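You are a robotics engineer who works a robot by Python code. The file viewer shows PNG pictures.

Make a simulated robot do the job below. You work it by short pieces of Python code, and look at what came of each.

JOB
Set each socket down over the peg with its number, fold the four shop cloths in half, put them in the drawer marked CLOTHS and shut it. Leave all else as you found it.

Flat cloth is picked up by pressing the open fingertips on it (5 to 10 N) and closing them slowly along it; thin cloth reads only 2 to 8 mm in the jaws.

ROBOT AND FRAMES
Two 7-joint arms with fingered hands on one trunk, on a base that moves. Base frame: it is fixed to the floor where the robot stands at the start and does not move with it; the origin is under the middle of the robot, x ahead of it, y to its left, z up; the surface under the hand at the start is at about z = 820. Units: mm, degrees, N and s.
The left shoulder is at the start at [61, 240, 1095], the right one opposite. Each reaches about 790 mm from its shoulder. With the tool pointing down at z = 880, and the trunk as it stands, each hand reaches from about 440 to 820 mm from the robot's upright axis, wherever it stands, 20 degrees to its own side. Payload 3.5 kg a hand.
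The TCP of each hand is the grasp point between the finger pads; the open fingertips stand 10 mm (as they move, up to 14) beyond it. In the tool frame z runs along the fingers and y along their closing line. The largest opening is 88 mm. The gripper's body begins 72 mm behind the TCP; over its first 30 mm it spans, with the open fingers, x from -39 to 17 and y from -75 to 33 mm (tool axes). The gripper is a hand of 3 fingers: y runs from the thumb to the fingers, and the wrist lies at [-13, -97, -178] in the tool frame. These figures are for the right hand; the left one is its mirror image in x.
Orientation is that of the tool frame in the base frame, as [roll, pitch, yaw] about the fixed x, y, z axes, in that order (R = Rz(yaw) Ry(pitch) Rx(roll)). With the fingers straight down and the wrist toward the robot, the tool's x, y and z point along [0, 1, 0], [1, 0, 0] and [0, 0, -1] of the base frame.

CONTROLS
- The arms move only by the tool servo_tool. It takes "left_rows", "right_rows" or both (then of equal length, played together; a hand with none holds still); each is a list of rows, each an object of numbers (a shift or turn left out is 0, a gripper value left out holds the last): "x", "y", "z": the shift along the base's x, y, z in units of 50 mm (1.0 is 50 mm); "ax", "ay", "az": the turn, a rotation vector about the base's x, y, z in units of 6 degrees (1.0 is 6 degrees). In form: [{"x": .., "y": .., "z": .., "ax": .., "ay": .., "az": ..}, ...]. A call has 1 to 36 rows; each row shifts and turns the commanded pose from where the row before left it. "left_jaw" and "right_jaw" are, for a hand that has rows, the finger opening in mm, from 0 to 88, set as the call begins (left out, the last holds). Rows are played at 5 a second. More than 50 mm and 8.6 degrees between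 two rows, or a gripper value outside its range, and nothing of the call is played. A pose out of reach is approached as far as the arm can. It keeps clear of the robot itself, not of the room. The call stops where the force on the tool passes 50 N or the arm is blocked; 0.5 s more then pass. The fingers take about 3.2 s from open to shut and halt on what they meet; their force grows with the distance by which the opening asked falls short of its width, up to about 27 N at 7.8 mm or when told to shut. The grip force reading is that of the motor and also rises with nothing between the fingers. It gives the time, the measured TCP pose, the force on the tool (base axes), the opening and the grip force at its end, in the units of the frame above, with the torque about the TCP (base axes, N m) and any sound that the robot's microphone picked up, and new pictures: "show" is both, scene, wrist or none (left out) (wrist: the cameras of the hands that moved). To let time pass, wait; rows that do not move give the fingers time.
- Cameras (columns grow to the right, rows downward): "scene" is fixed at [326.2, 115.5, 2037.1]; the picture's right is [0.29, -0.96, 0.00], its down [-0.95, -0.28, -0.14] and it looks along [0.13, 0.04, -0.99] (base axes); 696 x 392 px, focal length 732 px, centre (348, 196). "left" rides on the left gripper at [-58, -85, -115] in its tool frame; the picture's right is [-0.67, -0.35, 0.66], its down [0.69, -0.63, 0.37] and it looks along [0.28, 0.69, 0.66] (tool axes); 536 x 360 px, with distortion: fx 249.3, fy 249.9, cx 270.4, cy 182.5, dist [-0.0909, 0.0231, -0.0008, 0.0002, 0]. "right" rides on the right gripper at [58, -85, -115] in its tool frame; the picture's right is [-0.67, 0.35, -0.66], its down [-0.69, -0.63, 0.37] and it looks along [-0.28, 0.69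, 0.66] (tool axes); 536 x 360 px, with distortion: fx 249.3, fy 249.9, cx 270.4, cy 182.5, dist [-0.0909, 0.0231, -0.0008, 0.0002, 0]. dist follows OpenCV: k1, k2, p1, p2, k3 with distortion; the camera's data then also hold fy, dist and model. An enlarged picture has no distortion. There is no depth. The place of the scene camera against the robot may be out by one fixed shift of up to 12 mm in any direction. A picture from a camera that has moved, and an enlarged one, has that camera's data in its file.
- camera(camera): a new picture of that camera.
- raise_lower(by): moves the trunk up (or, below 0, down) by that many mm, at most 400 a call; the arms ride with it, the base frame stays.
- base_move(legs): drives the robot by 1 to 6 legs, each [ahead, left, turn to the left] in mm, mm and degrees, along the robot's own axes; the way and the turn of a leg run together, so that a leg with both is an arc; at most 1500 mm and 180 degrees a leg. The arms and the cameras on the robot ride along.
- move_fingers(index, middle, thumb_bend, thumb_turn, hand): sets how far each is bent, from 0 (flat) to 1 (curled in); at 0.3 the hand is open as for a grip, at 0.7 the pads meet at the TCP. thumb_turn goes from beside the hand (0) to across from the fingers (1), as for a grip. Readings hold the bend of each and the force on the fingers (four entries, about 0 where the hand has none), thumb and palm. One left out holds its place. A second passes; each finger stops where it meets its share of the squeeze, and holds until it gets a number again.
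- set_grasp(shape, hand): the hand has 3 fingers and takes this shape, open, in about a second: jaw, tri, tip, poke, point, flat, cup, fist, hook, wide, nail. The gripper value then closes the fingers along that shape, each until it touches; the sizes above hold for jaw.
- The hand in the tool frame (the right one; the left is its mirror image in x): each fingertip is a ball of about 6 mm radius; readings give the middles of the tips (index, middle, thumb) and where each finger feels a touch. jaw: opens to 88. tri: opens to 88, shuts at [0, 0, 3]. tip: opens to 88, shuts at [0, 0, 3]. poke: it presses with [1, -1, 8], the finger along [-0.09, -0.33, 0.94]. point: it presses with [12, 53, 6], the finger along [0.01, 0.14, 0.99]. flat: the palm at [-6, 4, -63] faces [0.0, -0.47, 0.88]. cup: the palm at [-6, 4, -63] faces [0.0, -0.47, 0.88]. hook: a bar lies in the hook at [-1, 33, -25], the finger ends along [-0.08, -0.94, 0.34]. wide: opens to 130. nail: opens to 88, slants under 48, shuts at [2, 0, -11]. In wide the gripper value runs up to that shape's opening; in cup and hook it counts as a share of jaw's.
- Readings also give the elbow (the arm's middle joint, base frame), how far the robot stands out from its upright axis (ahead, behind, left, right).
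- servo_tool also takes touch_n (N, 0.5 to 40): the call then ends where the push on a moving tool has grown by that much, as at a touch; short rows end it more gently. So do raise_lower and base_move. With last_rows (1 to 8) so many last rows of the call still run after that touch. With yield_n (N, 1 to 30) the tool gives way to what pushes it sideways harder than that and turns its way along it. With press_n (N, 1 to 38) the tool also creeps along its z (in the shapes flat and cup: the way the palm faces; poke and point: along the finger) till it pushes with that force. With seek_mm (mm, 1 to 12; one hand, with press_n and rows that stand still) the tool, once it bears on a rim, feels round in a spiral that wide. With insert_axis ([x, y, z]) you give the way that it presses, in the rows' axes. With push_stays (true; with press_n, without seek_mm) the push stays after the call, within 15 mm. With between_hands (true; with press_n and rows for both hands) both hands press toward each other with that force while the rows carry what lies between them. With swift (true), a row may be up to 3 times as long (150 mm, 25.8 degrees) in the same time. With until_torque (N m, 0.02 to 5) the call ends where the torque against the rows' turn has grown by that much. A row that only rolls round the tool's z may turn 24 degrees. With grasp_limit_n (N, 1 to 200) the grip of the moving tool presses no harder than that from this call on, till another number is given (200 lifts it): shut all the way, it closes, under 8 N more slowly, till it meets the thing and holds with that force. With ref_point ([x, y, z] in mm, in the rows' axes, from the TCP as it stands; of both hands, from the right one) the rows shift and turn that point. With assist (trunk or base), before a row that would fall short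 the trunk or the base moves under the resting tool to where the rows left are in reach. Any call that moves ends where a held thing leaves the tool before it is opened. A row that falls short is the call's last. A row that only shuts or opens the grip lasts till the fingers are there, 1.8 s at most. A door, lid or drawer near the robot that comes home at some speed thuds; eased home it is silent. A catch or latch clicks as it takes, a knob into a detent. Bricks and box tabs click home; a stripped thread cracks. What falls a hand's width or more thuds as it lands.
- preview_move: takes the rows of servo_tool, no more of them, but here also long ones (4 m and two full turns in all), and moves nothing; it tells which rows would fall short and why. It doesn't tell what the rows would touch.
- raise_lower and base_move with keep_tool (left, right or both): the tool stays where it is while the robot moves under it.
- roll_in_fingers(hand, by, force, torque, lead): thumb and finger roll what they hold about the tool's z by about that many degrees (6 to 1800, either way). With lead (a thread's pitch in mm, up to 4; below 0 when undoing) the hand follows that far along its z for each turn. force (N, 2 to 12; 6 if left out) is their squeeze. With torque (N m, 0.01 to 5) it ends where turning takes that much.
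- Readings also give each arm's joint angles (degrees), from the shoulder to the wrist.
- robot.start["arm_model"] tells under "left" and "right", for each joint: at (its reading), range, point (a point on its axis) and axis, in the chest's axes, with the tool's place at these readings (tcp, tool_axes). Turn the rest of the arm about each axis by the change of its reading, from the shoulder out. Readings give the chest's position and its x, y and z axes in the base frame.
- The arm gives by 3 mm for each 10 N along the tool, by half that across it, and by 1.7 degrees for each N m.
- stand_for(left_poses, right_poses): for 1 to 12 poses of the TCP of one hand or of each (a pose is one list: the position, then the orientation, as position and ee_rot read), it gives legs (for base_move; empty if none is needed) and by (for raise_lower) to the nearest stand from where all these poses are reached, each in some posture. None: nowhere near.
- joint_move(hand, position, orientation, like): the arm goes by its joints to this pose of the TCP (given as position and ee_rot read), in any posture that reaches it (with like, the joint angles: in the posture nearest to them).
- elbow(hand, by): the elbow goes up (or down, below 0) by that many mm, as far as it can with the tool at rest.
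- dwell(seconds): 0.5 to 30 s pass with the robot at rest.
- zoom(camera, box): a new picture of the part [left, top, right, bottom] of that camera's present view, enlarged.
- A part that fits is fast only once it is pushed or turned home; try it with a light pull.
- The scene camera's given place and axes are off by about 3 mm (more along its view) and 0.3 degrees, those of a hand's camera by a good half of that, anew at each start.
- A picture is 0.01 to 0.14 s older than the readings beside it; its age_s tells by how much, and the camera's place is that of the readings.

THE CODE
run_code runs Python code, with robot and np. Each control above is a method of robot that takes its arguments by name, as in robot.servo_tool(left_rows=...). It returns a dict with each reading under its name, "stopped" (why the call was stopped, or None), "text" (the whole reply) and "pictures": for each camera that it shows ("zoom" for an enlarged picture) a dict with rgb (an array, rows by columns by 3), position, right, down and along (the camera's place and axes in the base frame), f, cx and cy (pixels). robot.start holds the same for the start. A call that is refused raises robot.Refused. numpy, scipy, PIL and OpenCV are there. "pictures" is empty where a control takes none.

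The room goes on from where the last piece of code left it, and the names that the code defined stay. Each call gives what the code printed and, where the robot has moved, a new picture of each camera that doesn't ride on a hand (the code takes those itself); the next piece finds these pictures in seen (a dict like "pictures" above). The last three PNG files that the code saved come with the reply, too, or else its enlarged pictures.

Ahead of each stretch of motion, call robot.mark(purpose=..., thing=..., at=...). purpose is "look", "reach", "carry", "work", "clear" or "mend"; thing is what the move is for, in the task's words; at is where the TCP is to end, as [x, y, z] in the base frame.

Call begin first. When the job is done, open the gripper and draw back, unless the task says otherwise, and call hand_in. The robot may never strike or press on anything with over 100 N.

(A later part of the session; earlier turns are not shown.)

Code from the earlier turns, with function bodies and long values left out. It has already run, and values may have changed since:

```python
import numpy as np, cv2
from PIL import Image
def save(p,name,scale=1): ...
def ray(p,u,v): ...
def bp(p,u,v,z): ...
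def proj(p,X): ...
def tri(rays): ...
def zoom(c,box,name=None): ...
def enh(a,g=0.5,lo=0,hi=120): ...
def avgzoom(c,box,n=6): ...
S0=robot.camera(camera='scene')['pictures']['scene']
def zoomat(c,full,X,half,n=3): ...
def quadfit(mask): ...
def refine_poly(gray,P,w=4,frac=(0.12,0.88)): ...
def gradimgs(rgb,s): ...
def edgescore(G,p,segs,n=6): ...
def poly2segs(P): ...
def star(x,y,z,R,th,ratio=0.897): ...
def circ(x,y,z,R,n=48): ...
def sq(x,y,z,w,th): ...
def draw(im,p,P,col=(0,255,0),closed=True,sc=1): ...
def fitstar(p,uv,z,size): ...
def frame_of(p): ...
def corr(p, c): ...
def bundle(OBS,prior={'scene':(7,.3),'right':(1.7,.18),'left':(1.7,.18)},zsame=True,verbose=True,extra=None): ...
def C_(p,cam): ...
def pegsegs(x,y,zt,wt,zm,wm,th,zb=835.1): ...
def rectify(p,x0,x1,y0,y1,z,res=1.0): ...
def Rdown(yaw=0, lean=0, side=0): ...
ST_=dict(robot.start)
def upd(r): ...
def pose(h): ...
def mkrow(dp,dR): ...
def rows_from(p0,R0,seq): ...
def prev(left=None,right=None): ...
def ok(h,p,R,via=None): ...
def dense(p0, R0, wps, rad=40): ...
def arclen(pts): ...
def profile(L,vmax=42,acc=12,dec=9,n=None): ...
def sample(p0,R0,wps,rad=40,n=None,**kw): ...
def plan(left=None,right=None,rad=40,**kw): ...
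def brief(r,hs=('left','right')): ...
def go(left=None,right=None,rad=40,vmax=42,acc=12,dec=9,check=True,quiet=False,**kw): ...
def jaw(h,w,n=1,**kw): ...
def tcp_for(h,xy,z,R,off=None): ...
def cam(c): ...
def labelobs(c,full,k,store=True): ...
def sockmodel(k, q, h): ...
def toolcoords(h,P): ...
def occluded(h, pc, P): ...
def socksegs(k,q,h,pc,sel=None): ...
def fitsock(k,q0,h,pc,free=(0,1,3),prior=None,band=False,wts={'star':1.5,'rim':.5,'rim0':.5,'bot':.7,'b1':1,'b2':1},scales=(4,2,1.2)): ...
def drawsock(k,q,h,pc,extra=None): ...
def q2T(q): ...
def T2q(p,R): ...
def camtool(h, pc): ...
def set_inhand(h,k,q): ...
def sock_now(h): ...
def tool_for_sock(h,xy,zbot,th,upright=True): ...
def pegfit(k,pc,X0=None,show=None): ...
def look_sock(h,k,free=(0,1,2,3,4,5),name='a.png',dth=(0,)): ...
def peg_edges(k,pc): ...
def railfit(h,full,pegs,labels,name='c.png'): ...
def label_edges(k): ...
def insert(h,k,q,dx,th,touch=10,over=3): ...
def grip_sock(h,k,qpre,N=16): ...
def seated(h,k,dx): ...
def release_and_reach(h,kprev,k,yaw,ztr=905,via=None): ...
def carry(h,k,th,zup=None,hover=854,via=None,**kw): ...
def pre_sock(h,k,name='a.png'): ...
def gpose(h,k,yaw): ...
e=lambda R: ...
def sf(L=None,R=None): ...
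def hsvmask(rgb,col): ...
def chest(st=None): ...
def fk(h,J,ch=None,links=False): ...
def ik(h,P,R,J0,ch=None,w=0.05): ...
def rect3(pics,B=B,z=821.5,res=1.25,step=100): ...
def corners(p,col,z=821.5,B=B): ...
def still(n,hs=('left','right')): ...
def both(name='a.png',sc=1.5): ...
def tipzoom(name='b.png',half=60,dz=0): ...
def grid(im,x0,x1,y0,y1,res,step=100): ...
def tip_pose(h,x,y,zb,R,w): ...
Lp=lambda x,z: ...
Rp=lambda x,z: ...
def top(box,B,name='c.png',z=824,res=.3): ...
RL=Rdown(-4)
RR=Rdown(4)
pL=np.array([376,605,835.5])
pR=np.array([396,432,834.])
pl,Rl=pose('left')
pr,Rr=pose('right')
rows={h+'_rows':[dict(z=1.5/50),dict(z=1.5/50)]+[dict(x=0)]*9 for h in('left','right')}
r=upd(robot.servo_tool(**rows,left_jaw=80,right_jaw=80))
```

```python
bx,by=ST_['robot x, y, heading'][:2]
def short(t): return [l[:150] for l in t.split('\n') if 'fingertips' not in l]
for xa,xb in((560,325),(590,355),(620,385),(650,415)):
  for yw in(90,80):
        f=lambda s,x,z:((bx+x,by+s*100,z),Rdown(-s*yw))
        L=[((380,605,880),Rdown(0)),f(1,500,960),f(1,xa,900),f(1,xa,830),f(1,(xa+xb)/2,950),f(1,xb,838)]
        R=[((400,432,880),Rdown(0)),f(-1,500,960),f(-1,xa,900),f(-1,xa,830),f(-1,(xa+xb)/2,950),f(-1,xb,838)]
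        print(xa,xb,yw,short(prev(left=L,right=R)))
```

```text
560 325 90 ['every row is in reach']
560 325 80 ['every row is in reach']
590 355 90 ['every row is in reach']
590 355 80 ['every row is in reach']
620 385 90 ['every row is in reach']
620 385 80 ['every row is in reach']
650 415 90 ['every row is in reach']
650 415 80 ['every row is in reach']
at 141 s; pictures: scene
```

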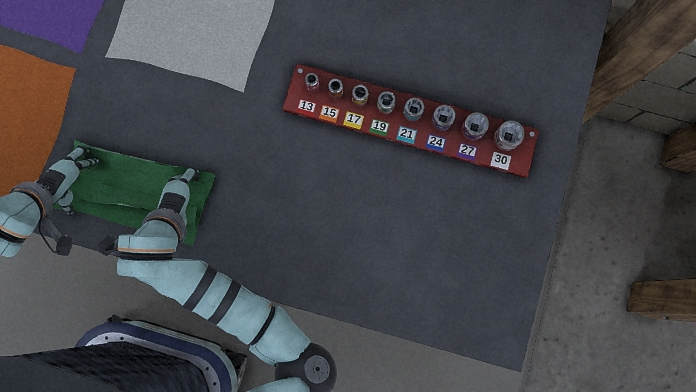

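```python
robot.mark(purpose='reach',thing='orange shop cloth',at=[560,810,835])
pl,Rl=pose('left');pr,Rr=pose('right')
r=go(left=[(pl+[0,0,50],Rl),((bx+440,by+104,990),Rdown(-88))],right=[(pr+[0,0,50],Rr),((bx+440,by-104,990),Rdown(88))],left_jaw=22,right_jaw=22,rad=30)
print(r['stands out'],r['left_elbow'])
a,b=both(); z=top([30,110,260,280],(280,540,350,700))
save(b,'b.png',2)
```

```text
t 144.4 stopped: None
  left [322.7, 632.9, 989.8] [179.5, 0.3, 1.8] F [0.5, -0.6, -0.1] w 20.8 gf 0.0 J [66.3, 51.8, -25.9, 115.3, 130.8, -105.3, 15.5]
  right [323.5, 424.9, 989.6] [179.8, -0.4, 177.9] F [-0.4, 0.5, 0.4] w 21.1 gf 0.1 J [66.5, 53.1, -26.5, 115.7, 130.7, -104.2, 15.5]
  > left joints allow a turn about the tool's z of: [50.0, -170.0]
  > right joints allow a turn about the tool's z of: [170.0, -50.0]
[500.0, 250.0, 490.0, 490.0] [207.0, 943.0, 1018.0]
at 144 s; pictures: scene, a.png, c.png, b.png
```

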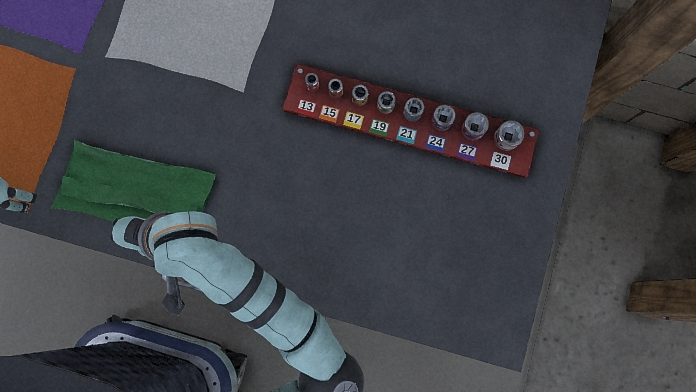

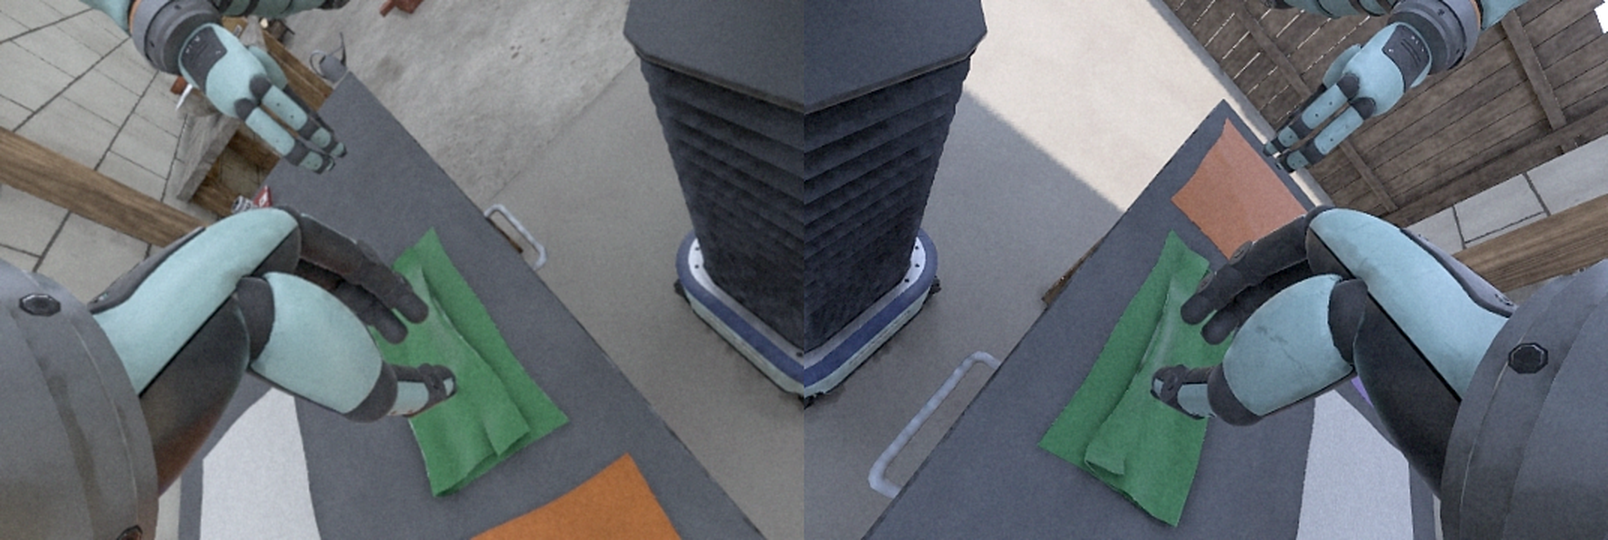

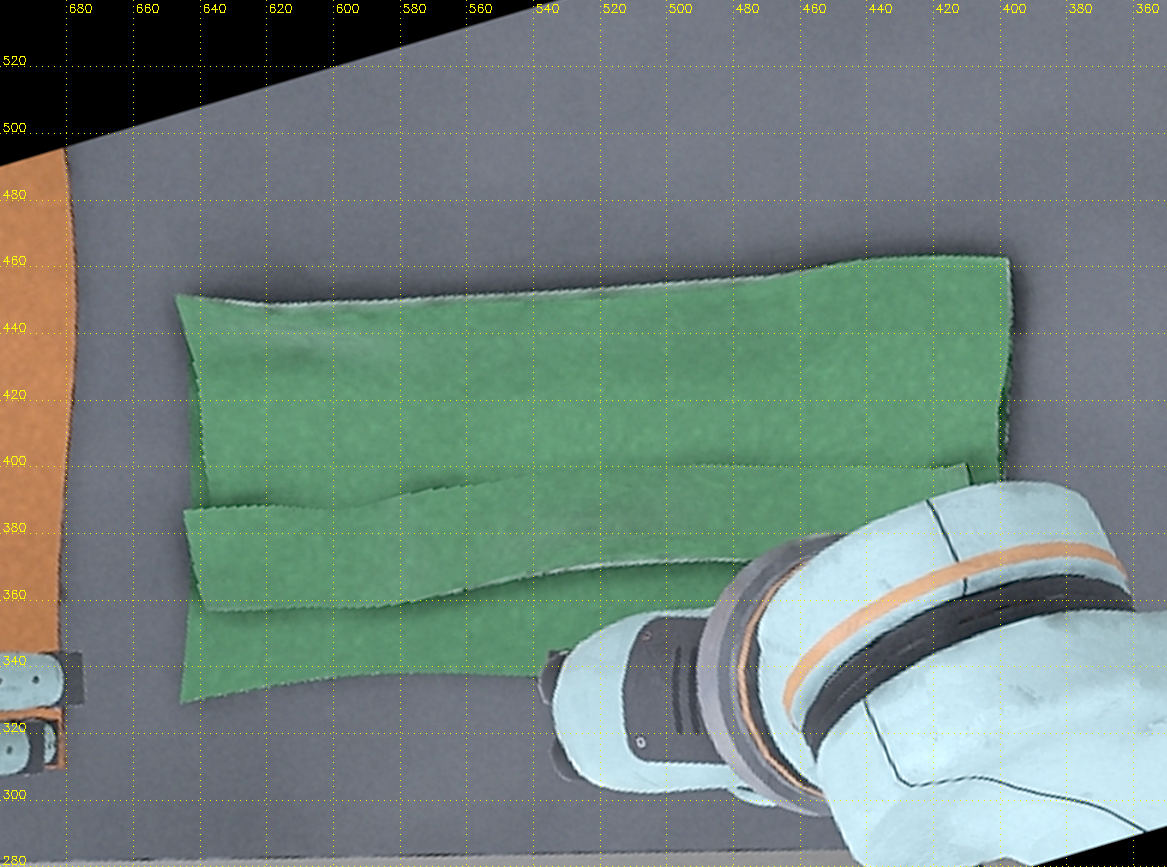

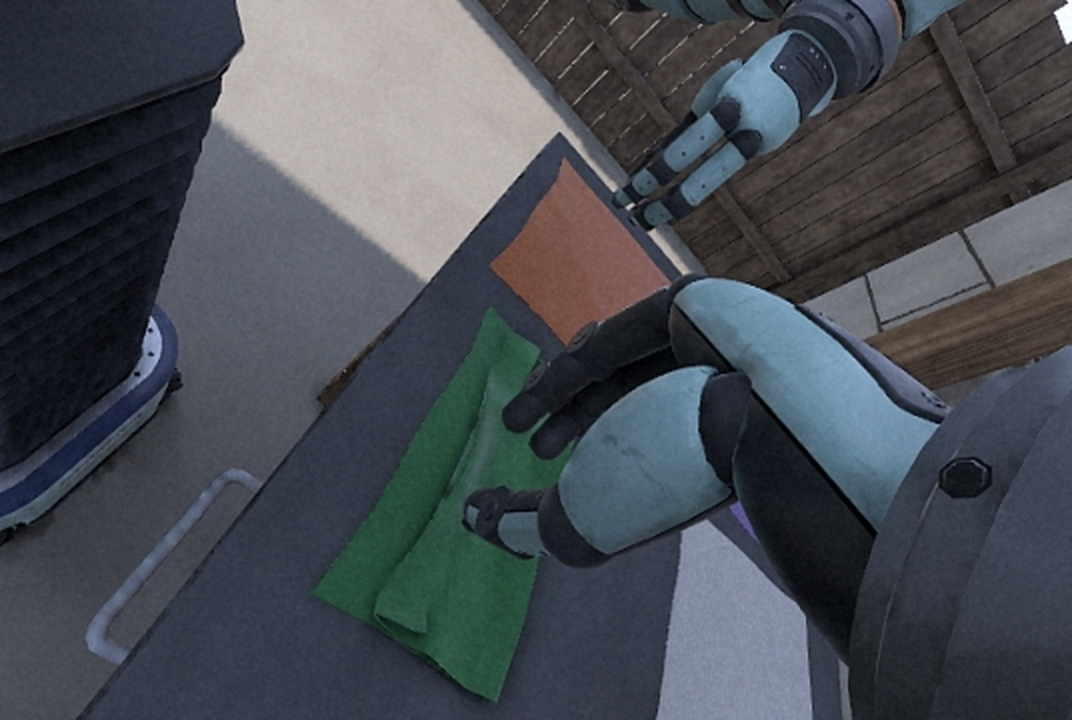

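```python
AR,AL=b,a
r=upd(robot.base_move(legs=[[116,279,0]])); brief(r); print(r['robot x, y, heading'])
a,b=both()
BO=(280,900,640,1000)
Image.fromarray(enh(rect3([a,b,C_(S0,'scene')],BO,res=.75,step=50),.8,0,220)).save('c.png')
print('L',corners(a,'orange'),'R',corners(b,'orange'),'R before',corners(AR,'orange'))
```

```text
t 147.0 stopped: None
  left [436.0, 912.8, 990.8] [179.7, 0.2, 1.9] F [-0.2, -0.6, 0.0] w 20.8 gf 0.1 J [66.6, 51.8, -26.0, 115.2, 130.9, -105.5, 15.7]
  right [436.1, 705.3, 989.7] [179.8, -0.3, 177.8] F [-1.3, 0.6, 0.5] w 21.1 gf 0.0 J [66.5, 53.1, -26.6, 115.8, 130.6, -104.1, 15.7]
[1.0, 808.2, 0.4]
L [(561, 934), (515, 683), (309, 679), (301, 930)] R [(510, 926), (567, 690), (308, 682), (300, 929)] R before [(480, 905), (408, 682), (310, 681), (318, 919)]
at 147 s; pictures: scene, a.png, c.png
```

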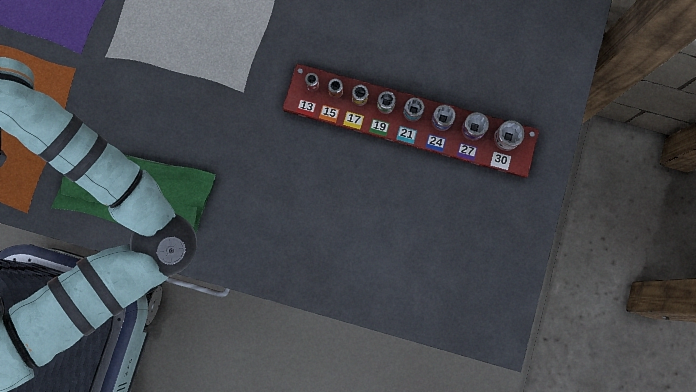

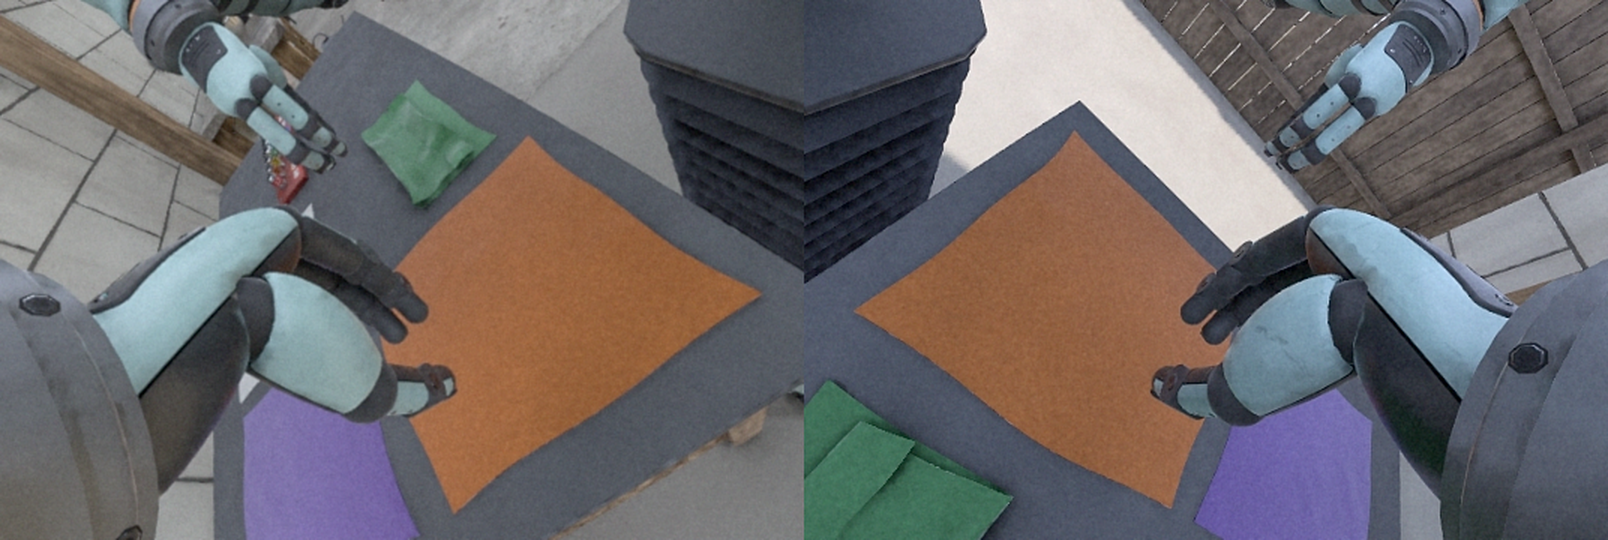

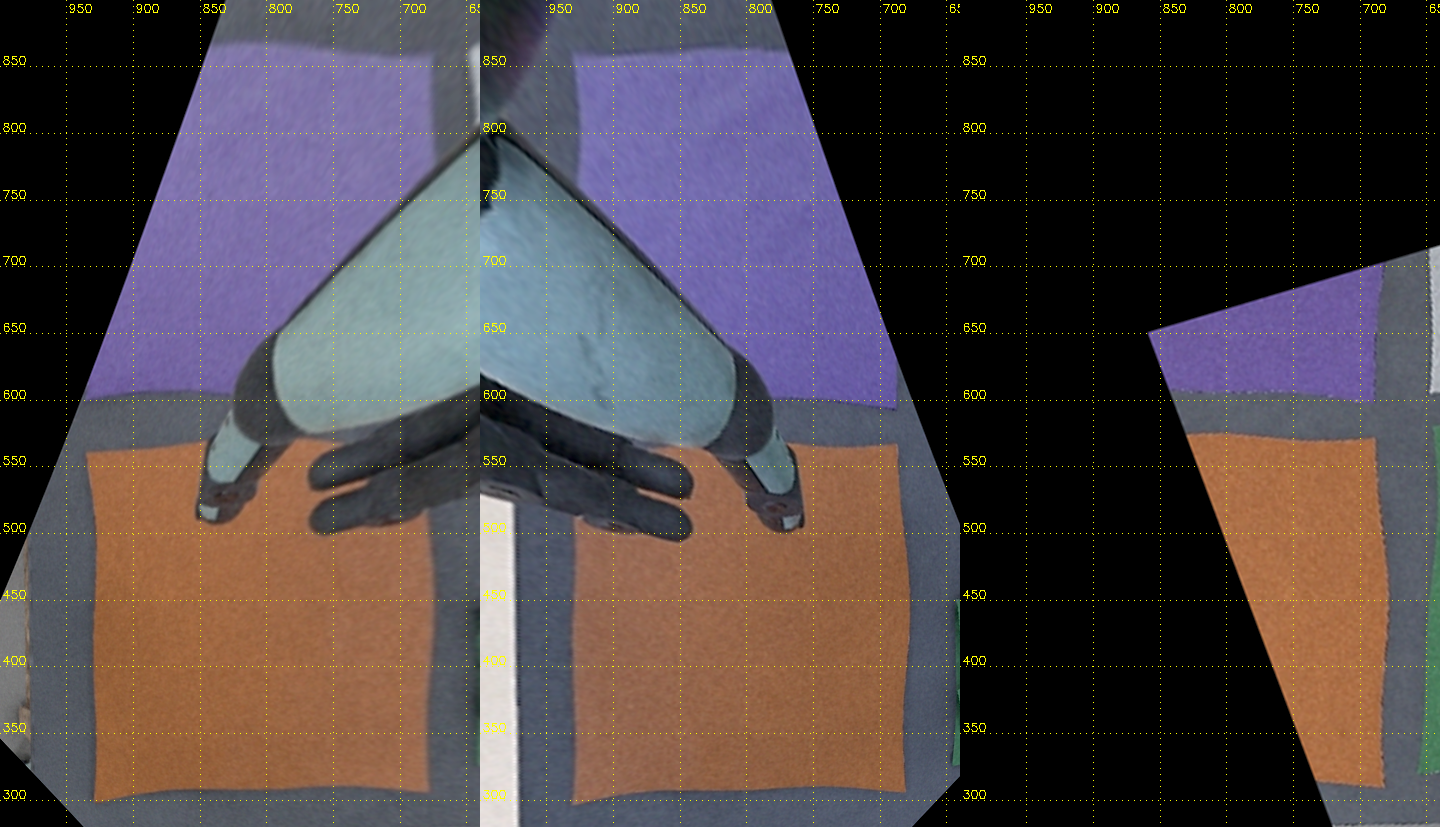

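```python
pL=np.array([558,911,834.5]);pR=np.array([560.5,711,833.]); RL=Rdown(-90);RR=Rdown(90)
robot.mark(purpose='reach',thing='orange shop cloth, far corners',at=[559,811,831])
r=go(left=[(pL+[-5,0,50],RL),(pL,RL)],right=[(pR+[-5,0,50],RR),(pR,RR)],dec=7)
r=upd(robot.servo_tool(**still(4),press_n=6)); brief(r)
for h in('left','right'): print(r[h+'_fingertips'])
a,b=both(); tipzoom('b.png',half=55,dz=-8)
```

```text
t 149.5 stopped: None
  left [558.0, 911.0, 834.2] [179.9, 0.2, -0.2] F [-0.8, -0.2, 0.9] w 20.8 gf 0.0 J [60.1, 32.8, -27.4, 79.5, 112.1, -103.4, -19.0]
  right [560.8, 710.9, 832.4] [-179.7, -0.1, 180.0] F [-1.5, -0.5, 1.5] w 21.1 gf 0.0 J [60.3, 33.1, -28.1, 79.3, 111.5, -102.4, -18.9]
  > left joints allow a turn about the tool's z of: [110.0, -160.0]
  > right joints allow a turn about the tool's z of: [160.0, -110.0]
t 150.4 stopped: None
  left [558.0, 910.9, 832.3] [179.8, 0.1, -0.2] F [0.6, 1.1, 5.7] w 20.8 gf 0.1 J [59.9, 32.6, -27.3, 79.2, 111.9, -103.2, -19.6]
  right [560.7, 710.9, 830.9] [-179.8, -0.1, 180.0] F [-0.8, -0.3, 6.0] w 22.1 gf 0.1 J [60.2, 32.9, -28.1, 79.0, 111.2, -102.1, -19.3]
  > left joints allow a turn about the tool's z of: [210.0, -160.0]
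  > right joints allow a turn about the tool's z of: [160.0, -210.0]
[[-4.8, 17.2, 3.8], [8.3, 16.9, 3.4], [-0.7, -18.3, 2.4]]
[[4.6, 16.7, 2.7], [-8.8, 17.4, 2.4], [-0.1, -17.8, 3.4]]
at 150 s; pictures: scene, a.png, b.png
```

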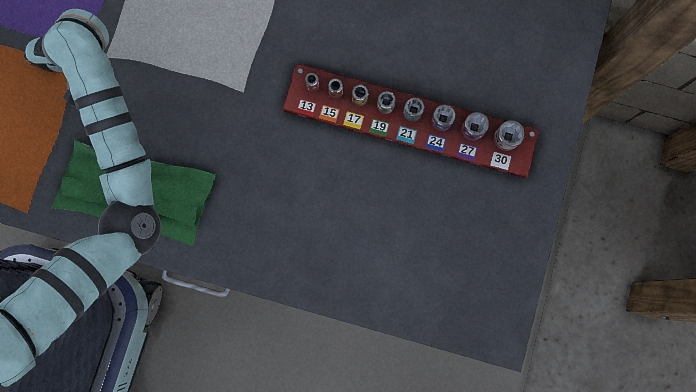

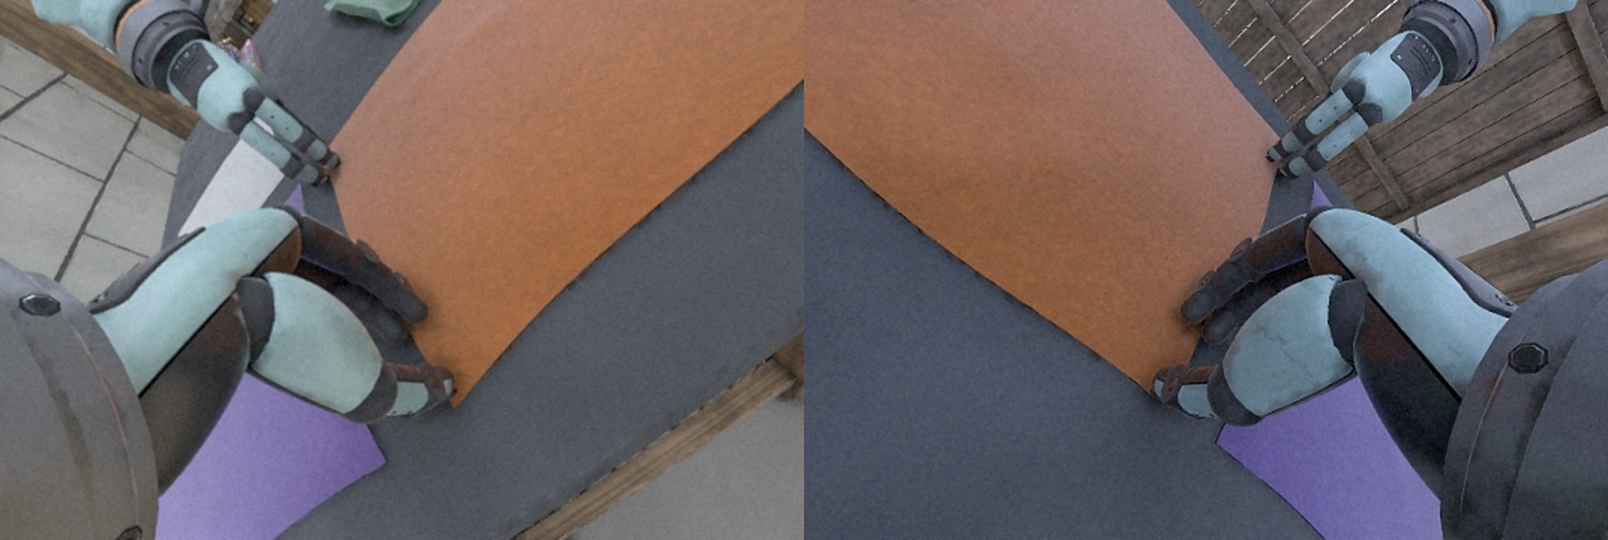

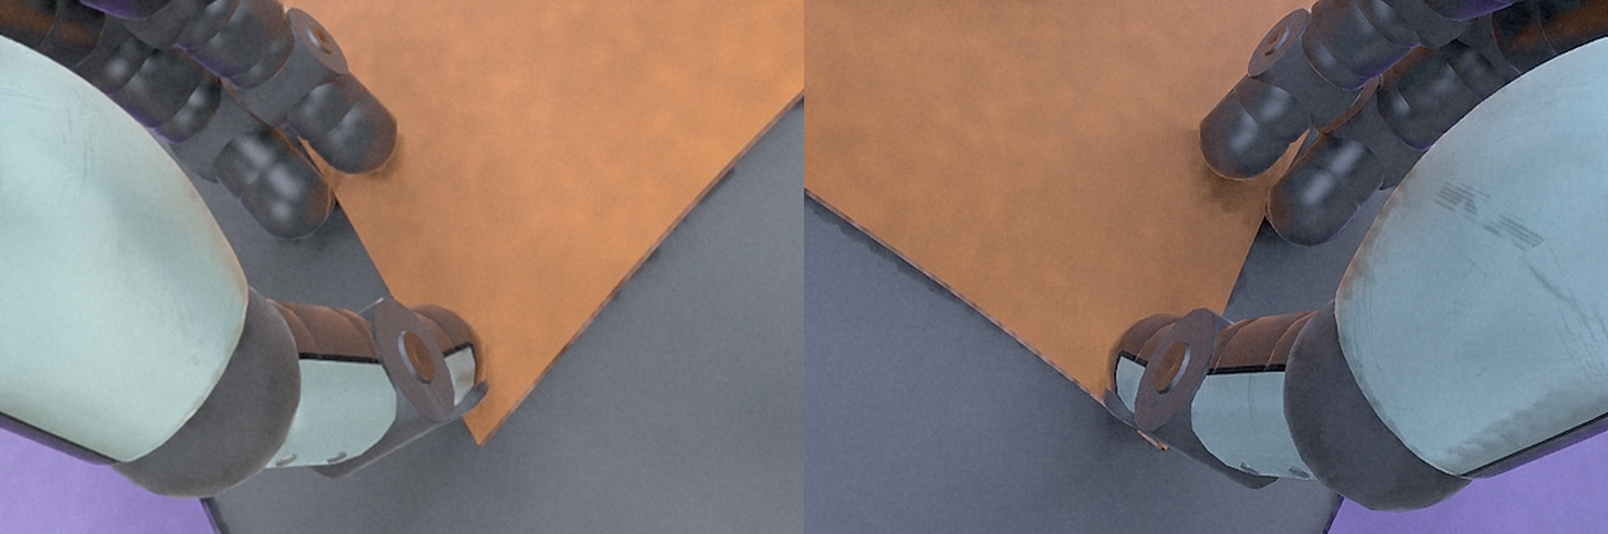

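```python
r=upd(robot.servo_tool(**still(6),press_n=6,left_jaw=0,right_jaw=0,grasp_limit_n=20)); brief(r)
for h in('left','right'): print(r[h+'_fingertips'])
tipzoom('c.png',half=55,dz=-8)
robot.mark(purpose='work',thing='orange shop cloth',at=[320,808,838])
pl,Rl=pose('left');pr,Rr=pose('right')
r=go(left=[(pl+[-14,0,30],Rl)],right=[(pr+[-14,0,31],Rr)],vmax=12,acc=6,dec=7)
a,b=both(); tipzoom('b.png',half=55,dz=-8)
```

```text
t 156.6 stopped: None
  left [557.5, 910.9, 830.9] [179.7, 0.2, -0.3] F [-2.2, 0.2, 6.3] w 0.0 gf 20.2 J [59.9, 32.5, -27.4, 78.9, 111.8, -103.1, -19.9]
  right [560.0, 711.7, 830.7] [-179.9, -0.1, -180.0] F [-0.4, 2.2, 4.0] w 0.0 gf 19.9 J [60.2, 32.8, -28.1, 78.9, 111.3, -102.0, -19.4]
  > left joints allow a turn about the tool's z of: [210.0, -160.0]
  > right joints allow a turn about the tool's z of: [160.0, -210.0]
[[-2.5, 8.5, 1.8], [8.7, -0.5, 1.5], [0.1, 3.5, 0.5]]
[[5.8, 6.3, 3.5], [-7.3, -0.8, 2.2], [0.1, 1.1, 2.1]]
t 158.7 stopped: None
  left [544.3, 911.3, 858.3] [179.9, 0.2, -0.2] F [-0.7, -0.1, -1.2] w 0.0 gf 3.0 J [60.6, 35.7, -27.9, 85.2, 115.1, -104.4, -13.8]
  right [546.6, 710.7, 860.7] [-179.9, -0.1, -180.0] F [-1.2, 0.4, 0.5] w 0.0 gf 2.7 J [61.1, 36.3, -28.6, 85.4, 114.9, -103.6, -13.2]
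  > left joints allow a turn about the tool's z of: [70.0, -120.0]
  > right joints allow a turn about the tool's z of: [120.0, -70.0]
at 159 s; pictures: scene, c.png, a.png, b.png
```

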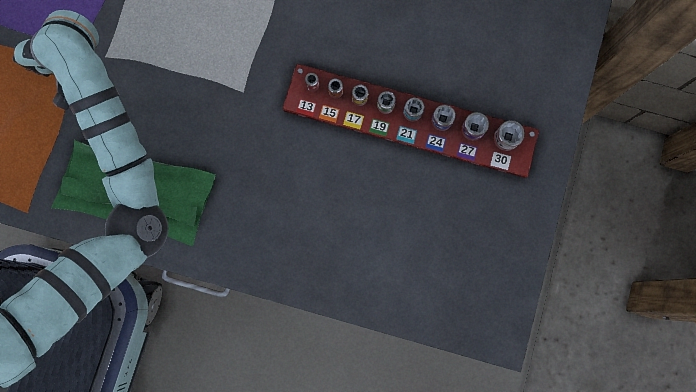

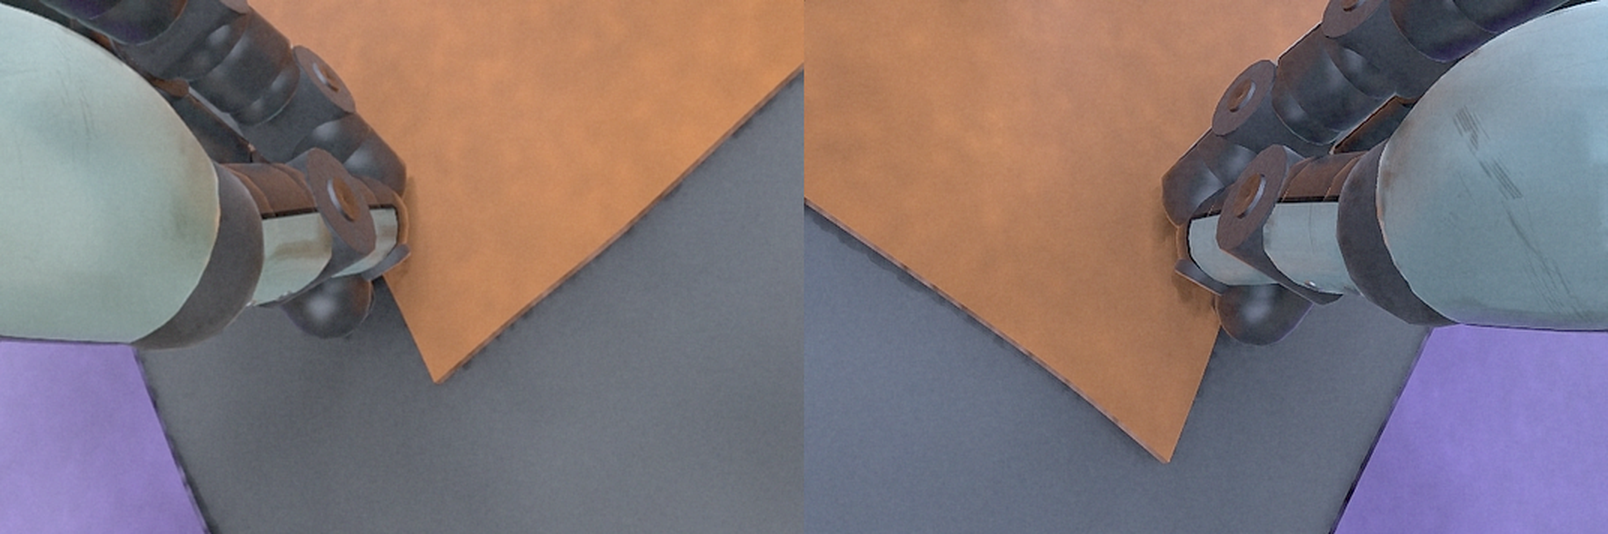

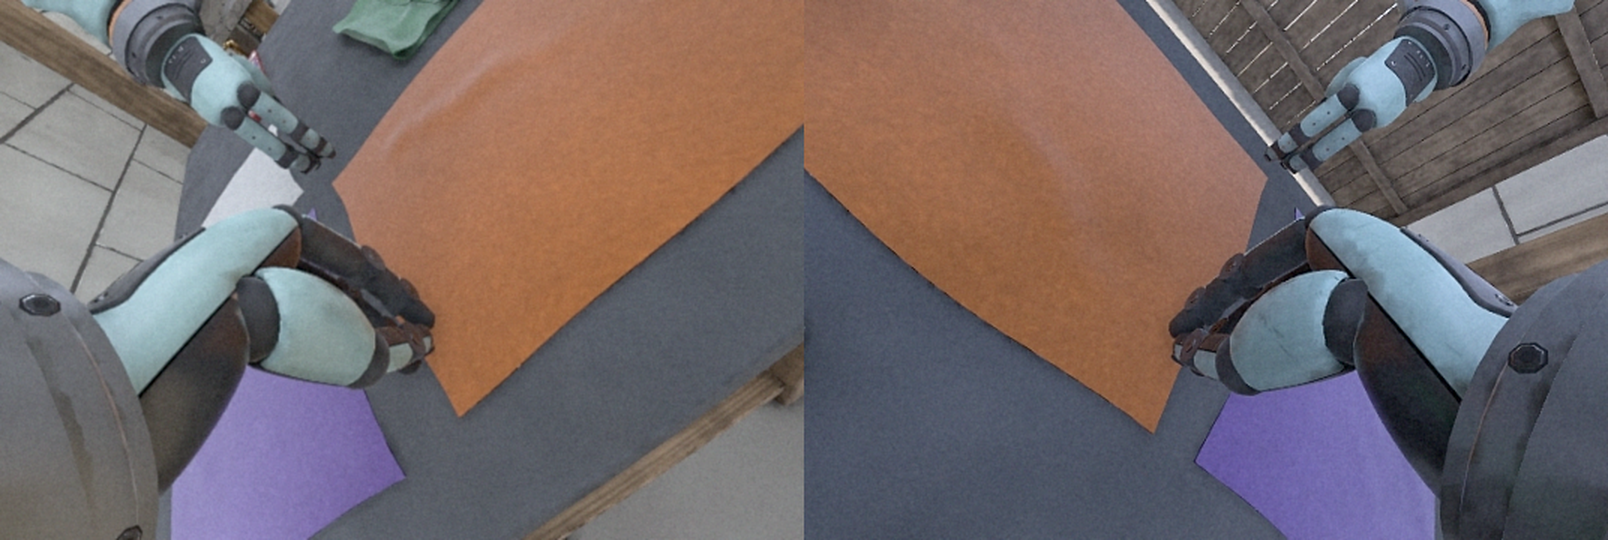

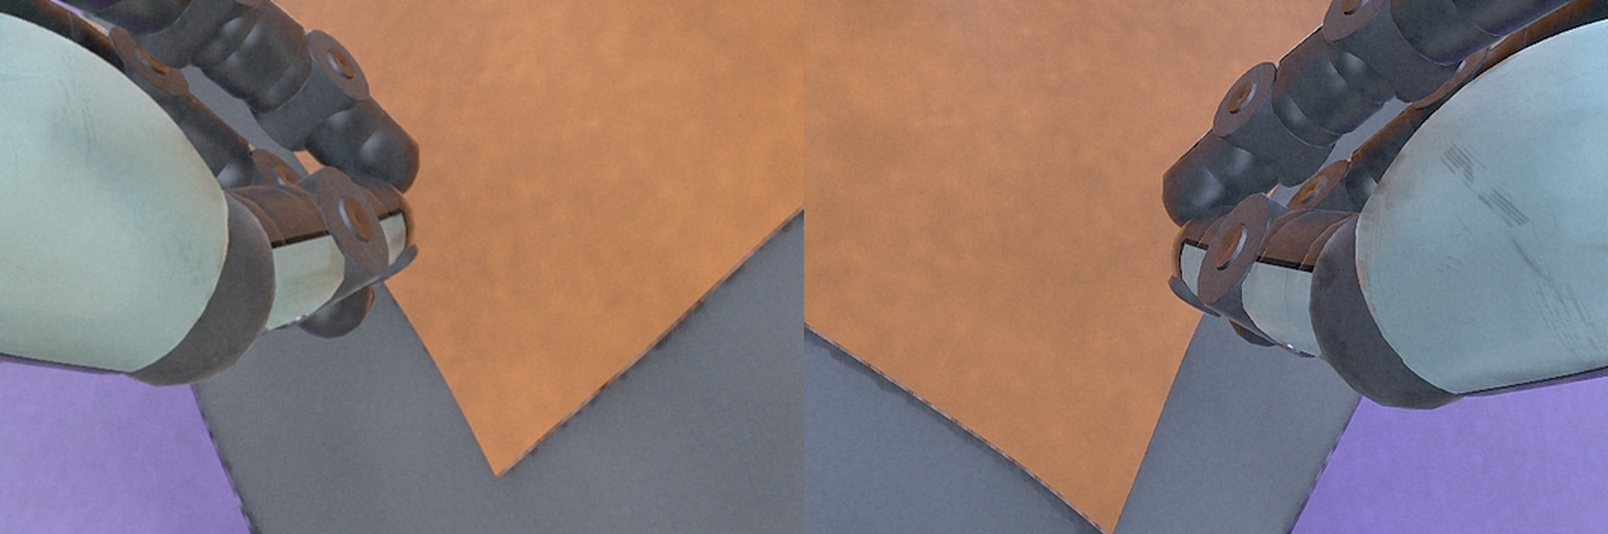

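```python
BO=(440,640,640,1000)
Image.fromarray(enh(rect3([a,b],BO,res=.45,step=20),.8,0,220)).save('c.png')
print('L',corners(a,'orange'),'R',corners(b,'orange'))
# feasibility of the lay-down-and-fold-back path with the hands sideways
for X in (440,470):
  for yw in (90,):
    f=lambda s,x,z:((x,810+s*88,z),Rdown(-s*yw))
    seq=lambda s:[f(s,535,832),f(s,480,960),f(s,X+10,1075),f(s,X-20,1055),f(s,X-128,935),f(s,X-28,838)]
    print(X,short(prev(left=seq(1),right=seq(-1))))
```

```text
L [(561, 927), (568, 685), (371, 680), (348, 895)] R [(555, 922), (567, 688), (350, 725), (371, 919)]
440 ['every row is in reach']
470 ['every row is in reach']
at 159 s; pictures: scene, c.png
```

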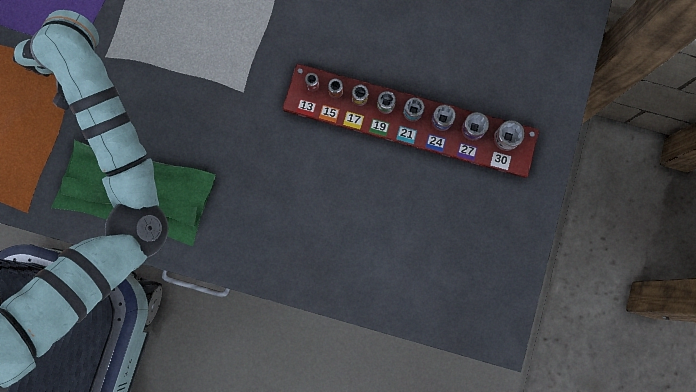

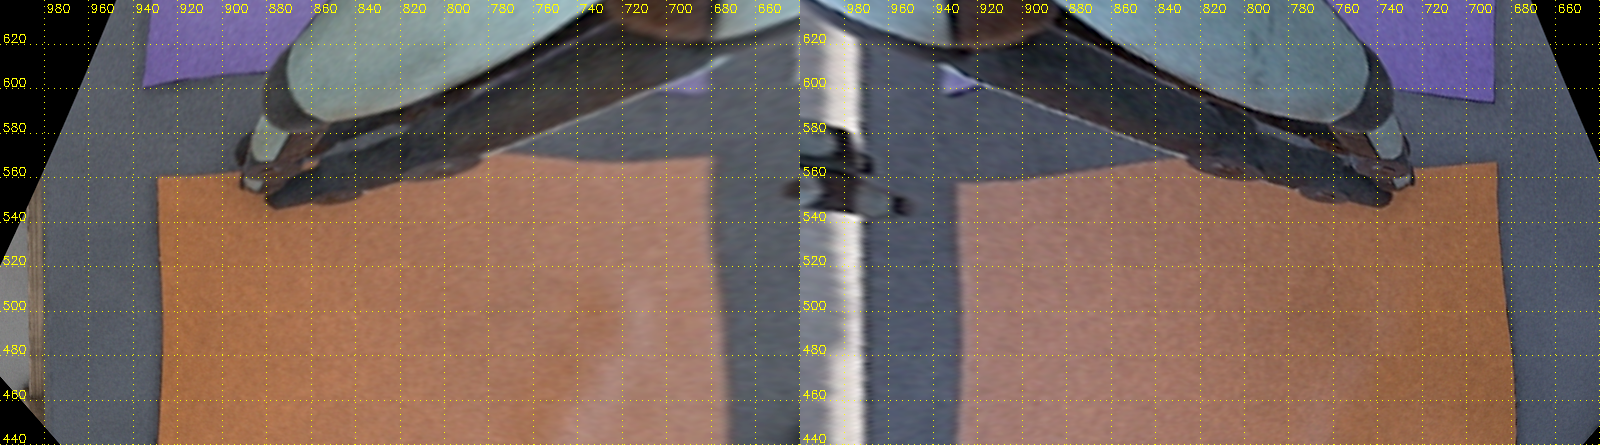

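```python
def go_open(left=None,right=None,jawL=None,jawR=None,pre=0,**kw):
    pk={k:kw.pop(k) for k in('rad','vmax','acc','dec') if k in kw}
    rows=plan(left,right,**pk)
    for k in rows: rows[k]=[dict(x=0)]*pre+rows[k]
    t=robot.preview_move(**rows)['text']
    if not t.startswith('every'): raise Exception(t)
    if jawL is not None: kw['left_jaw']=jawL
    if jawR is not None: kw['right_jaw']=jawR
    r=upd(robot.servo_tool(**rows,**kw)); brief(r,[k[:-5] for k in rows]); return r
RL=Rdown(-90,1);RR=Rdown(90,1)
pL=np.array([534.5,892,835.]);pR=np.array([536.5,721.5,833.5])
robot.mark(purpose='mend',thing='orange shop cloth, far corners',at=[535,807,831])
r=go(left=[(pL+[0,0,18],RL),(pL,RL)],right=[(pR+[0,0,20],RR),(pR,RR)],left_jaw=44,right_jaw=44,rad=12,vmax=6,acc=5,dec=4)
r=upd(robot.servo_tool(**still(4),press_n=7)); brief(r)
tipzoom('c.png',half=65,dz=-8)
r=upd(robot.servo_tool(**still(9),press_n=7,left_jaw=0,right_jaw=0,grasp_limit_n=20)); brief(r)
for h in('left','right'): print(r[h+'_fingertips'])
a,b=both(); tipzoom('b.png',half=65,dz=-8)
```

```text
t 160.6 stopped: None
  left [534.5, 891.7, 835.6] [178.9, 0.0, 0.3] F [-0.5, 0.4, 2.7] w 44.6 gf 0.1 J [57.8, 33.2, -28.7, 86.9, 110.3, -100.7, -14.6]
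  right [535.8, 722.0, 833.4] [179.0, 0.0, 180.0] F [-1.2, 0.0, 2.0] w 44.2 gf 0.1 J [57.3, 34.4, -28.8, 87.0, 110.8, -100.1, -15.3]
  > left joints allow a turn about the tool's z of: [80.0, -150.0]
  > right joints allow a turn about the tool's z of: [150.0, -80.0]
t 161.8 stopped: None
  left [534.3, 891.7, 832.0] [178.9, 0.0, 0.3] F [0.6, 0.5, 2.4] w 44.6 gf 0.0 J [57.4, 32.9, -28.7, 86.5, 109.8, -100.3, -15.1]
  right [536.0, 721.9, 830.6] [179.2, 0.1, 180.0] F [-1.5, -0.7, 6.4] w 44.2 gf 0.0 J [57.1, 34.1, -28.9, 86.7, 110.3, -100.0, -15.7]
  > left joints allow a turn about the tool's z of: [90.0, -150.0]
  > right joints allow a turn about the tool's z of: [150.0, -90.0]
t 164.5 stopped: stopped in row 1 (right hand): the held thing left the tool; the commanded pose is now the measured one
  left [533.5, 891.5, 831.9] [178.9, 0.0, 0.3] F [0.0, -0.3, 0.0] w 0.0 gf 20.1 J [57.4, 33.0, -28.8, 86.8, 109.8, -100.3, -15.0]
  right [536.0, 722.2, 830.4] [179.0, 0.1, 180.0] F [0.0, 0.7, 5.1] w 0.0 gf 0.2 J [57.1, 34.1, -28.8, 86.6, 110.4, -99.9, -15.9]
  > left joints allow a turn about the tool's z of: [90.0, -150.0]
  > right joints allow a turn about the tool's z of: [150.0, -90.0]
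  > stopped in row 1 (right hand): the held thing left the tool; the commanded pose is now the measured one
[[-3.3, -6.4, 0.3], [7.5, -6.2, -0.5], [1.2, -10.5, 0.0]]
[[5.2, 2.4, 2.9], [-9.3, -2.0, 3.5], [-0.1, -8.7, 1.2]]
at 164 s; pictures: scene, c.png, a.png, b.png
```

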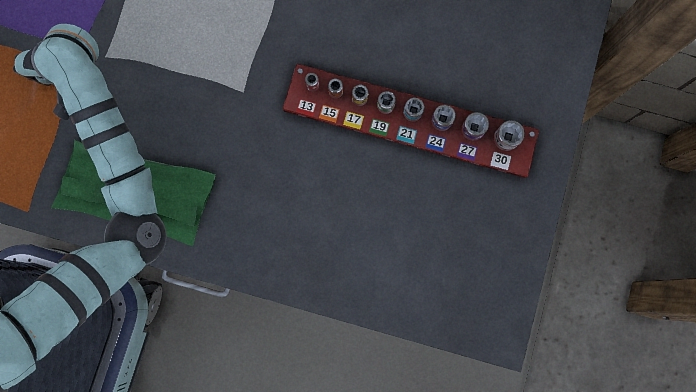

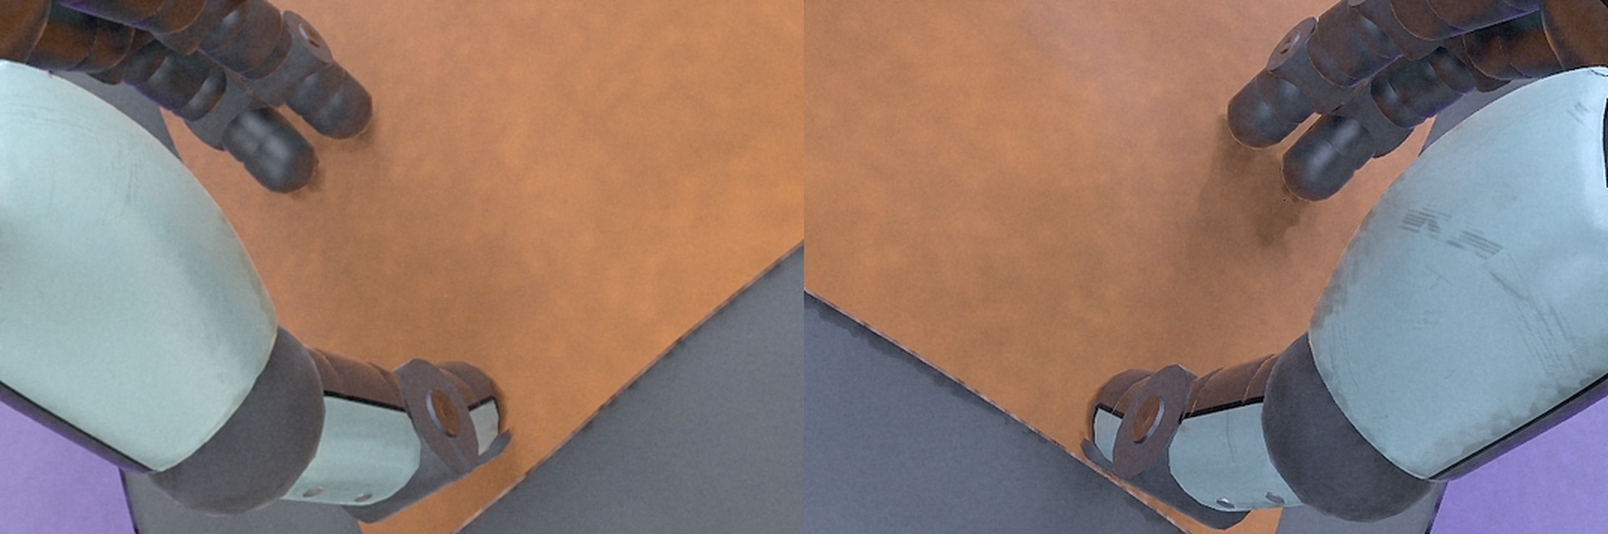

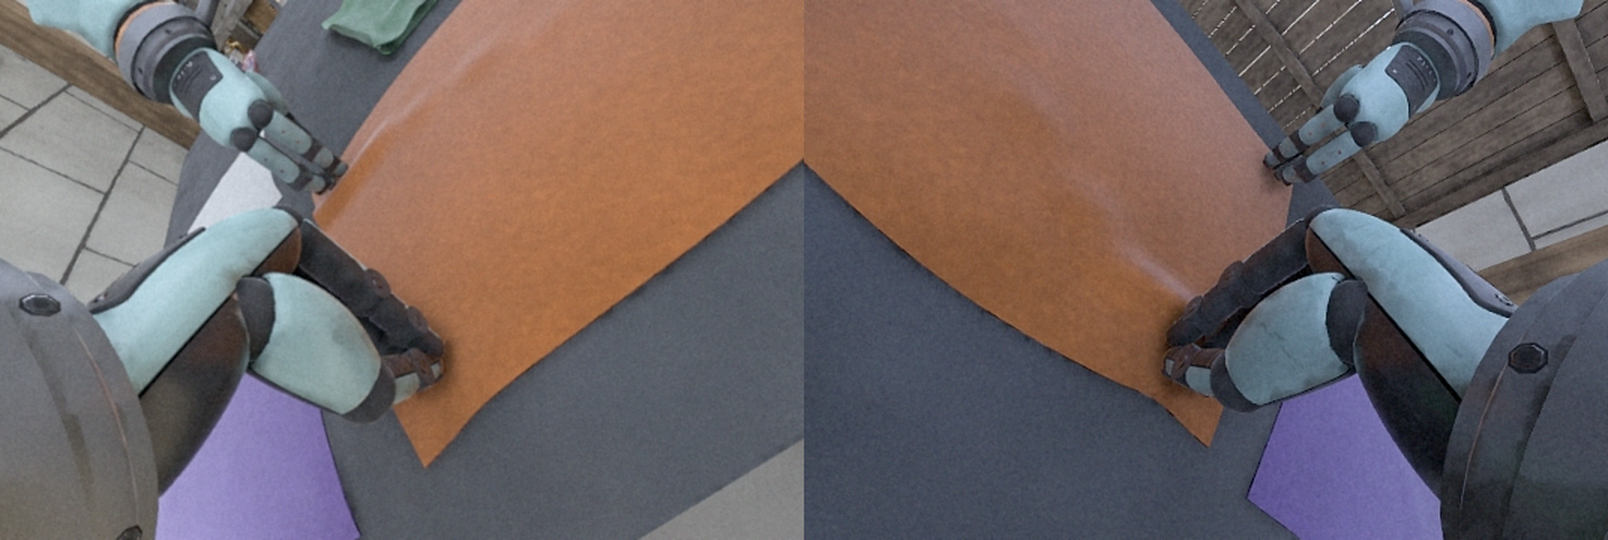

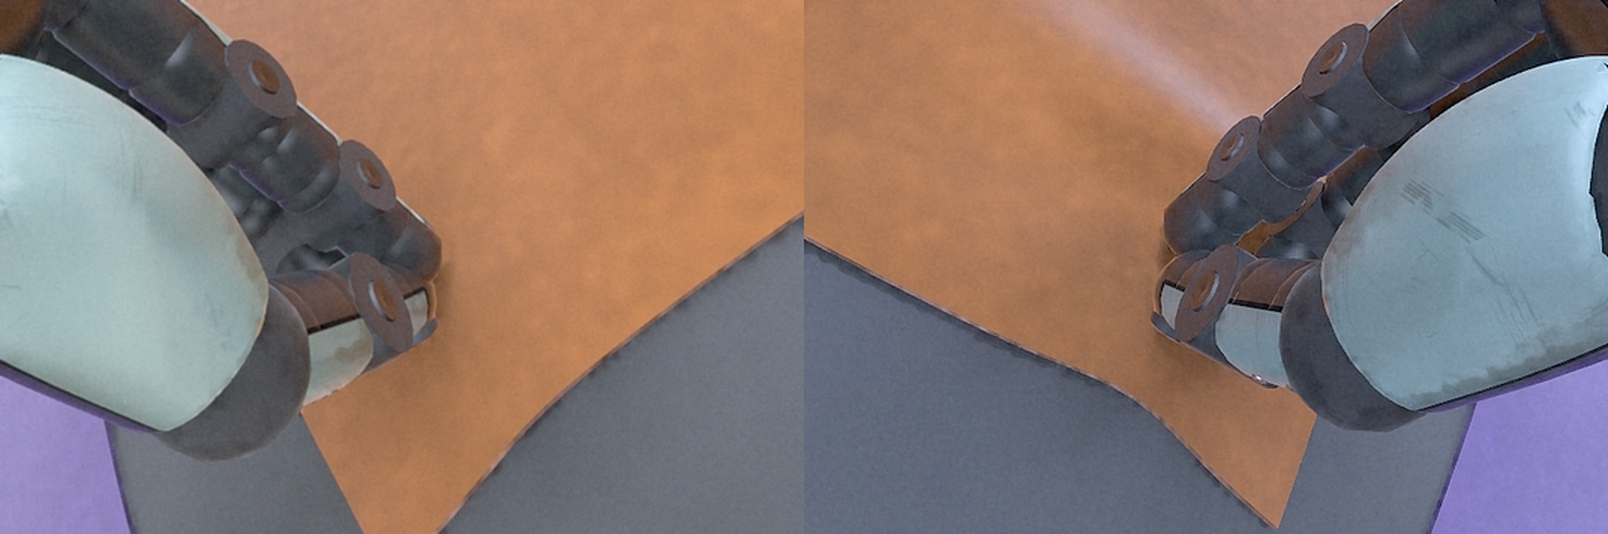

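```python
za=C_(zoomat('left',a,[520,915,822],80,4),'left'); zb=C_(zoomat('right',b,[520,698,822],80,4),'right')
im1=rect3([za],(440,580,860,950),res=.18,step=10); im2=rect3([zb],(440,580,665,755),res=.18,step=10)
Image.fromarray(enh(np.hstack([im1,im2]),.8,0,220)).save('c.png')
for pc,Bq,side in((za,(440,580,860,950),1),(zb,(440,580,665,755),-1)):
    im=rectify(pc,*Bq,821.5,.25); m=hsvmask(im,'orange'); out=[]
    for x in np.arange(558,450,-4):
        cc_=np.nonzero(m[int((580-x)/.25)])[0]
        if len(cc_): out.append((int(x),round(Bq[3]-.25*(cc_.min() if side>0 else cc_.max()),1)))
    print([(x,float(y)) for x,y in out])
```

```text
[(558, 929.2), (554, 928.8), (550, 928.2), (546, 927.5), (542, 927.0), (538, 926.0), (534, 925.2), (530, 924.5), (526, 924.0), (522, 923.8), (518, 923.5), (514, 923.5), (510, 923.2), (506, 923.5), (502, 923.5), (498, 923.8), (494, 924.0), (490, 924.2), (486, 924.5), (482, 924.8), (478, 925.0), (474, 925.2), (470, 925.5), (466, 925.8), (462, 926.0), (458, 926.2), (454, 926.5)]
[(558, 695.5), (554, 695.8), (550, 696.0), (546, 696.5), (542, 696.8), (538, 697.0), (534, 696.8), (530, 696.0), (526, 694.8), (522, 693.8), (518, 692.5), (514, 691.5), (510, 690.8), (506, 689.8), (502, 689.0), (498, 688.2), (494, 687.2), (490, 686.5), (486, 685.8), (482, 685.2), (478, 684.5), (474, 684.0), (470, 683.2), (466, 682.8), (462, 682.5), (458, 682.0), (454, 681.8)]
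at 164 s; pictures: c.png
```

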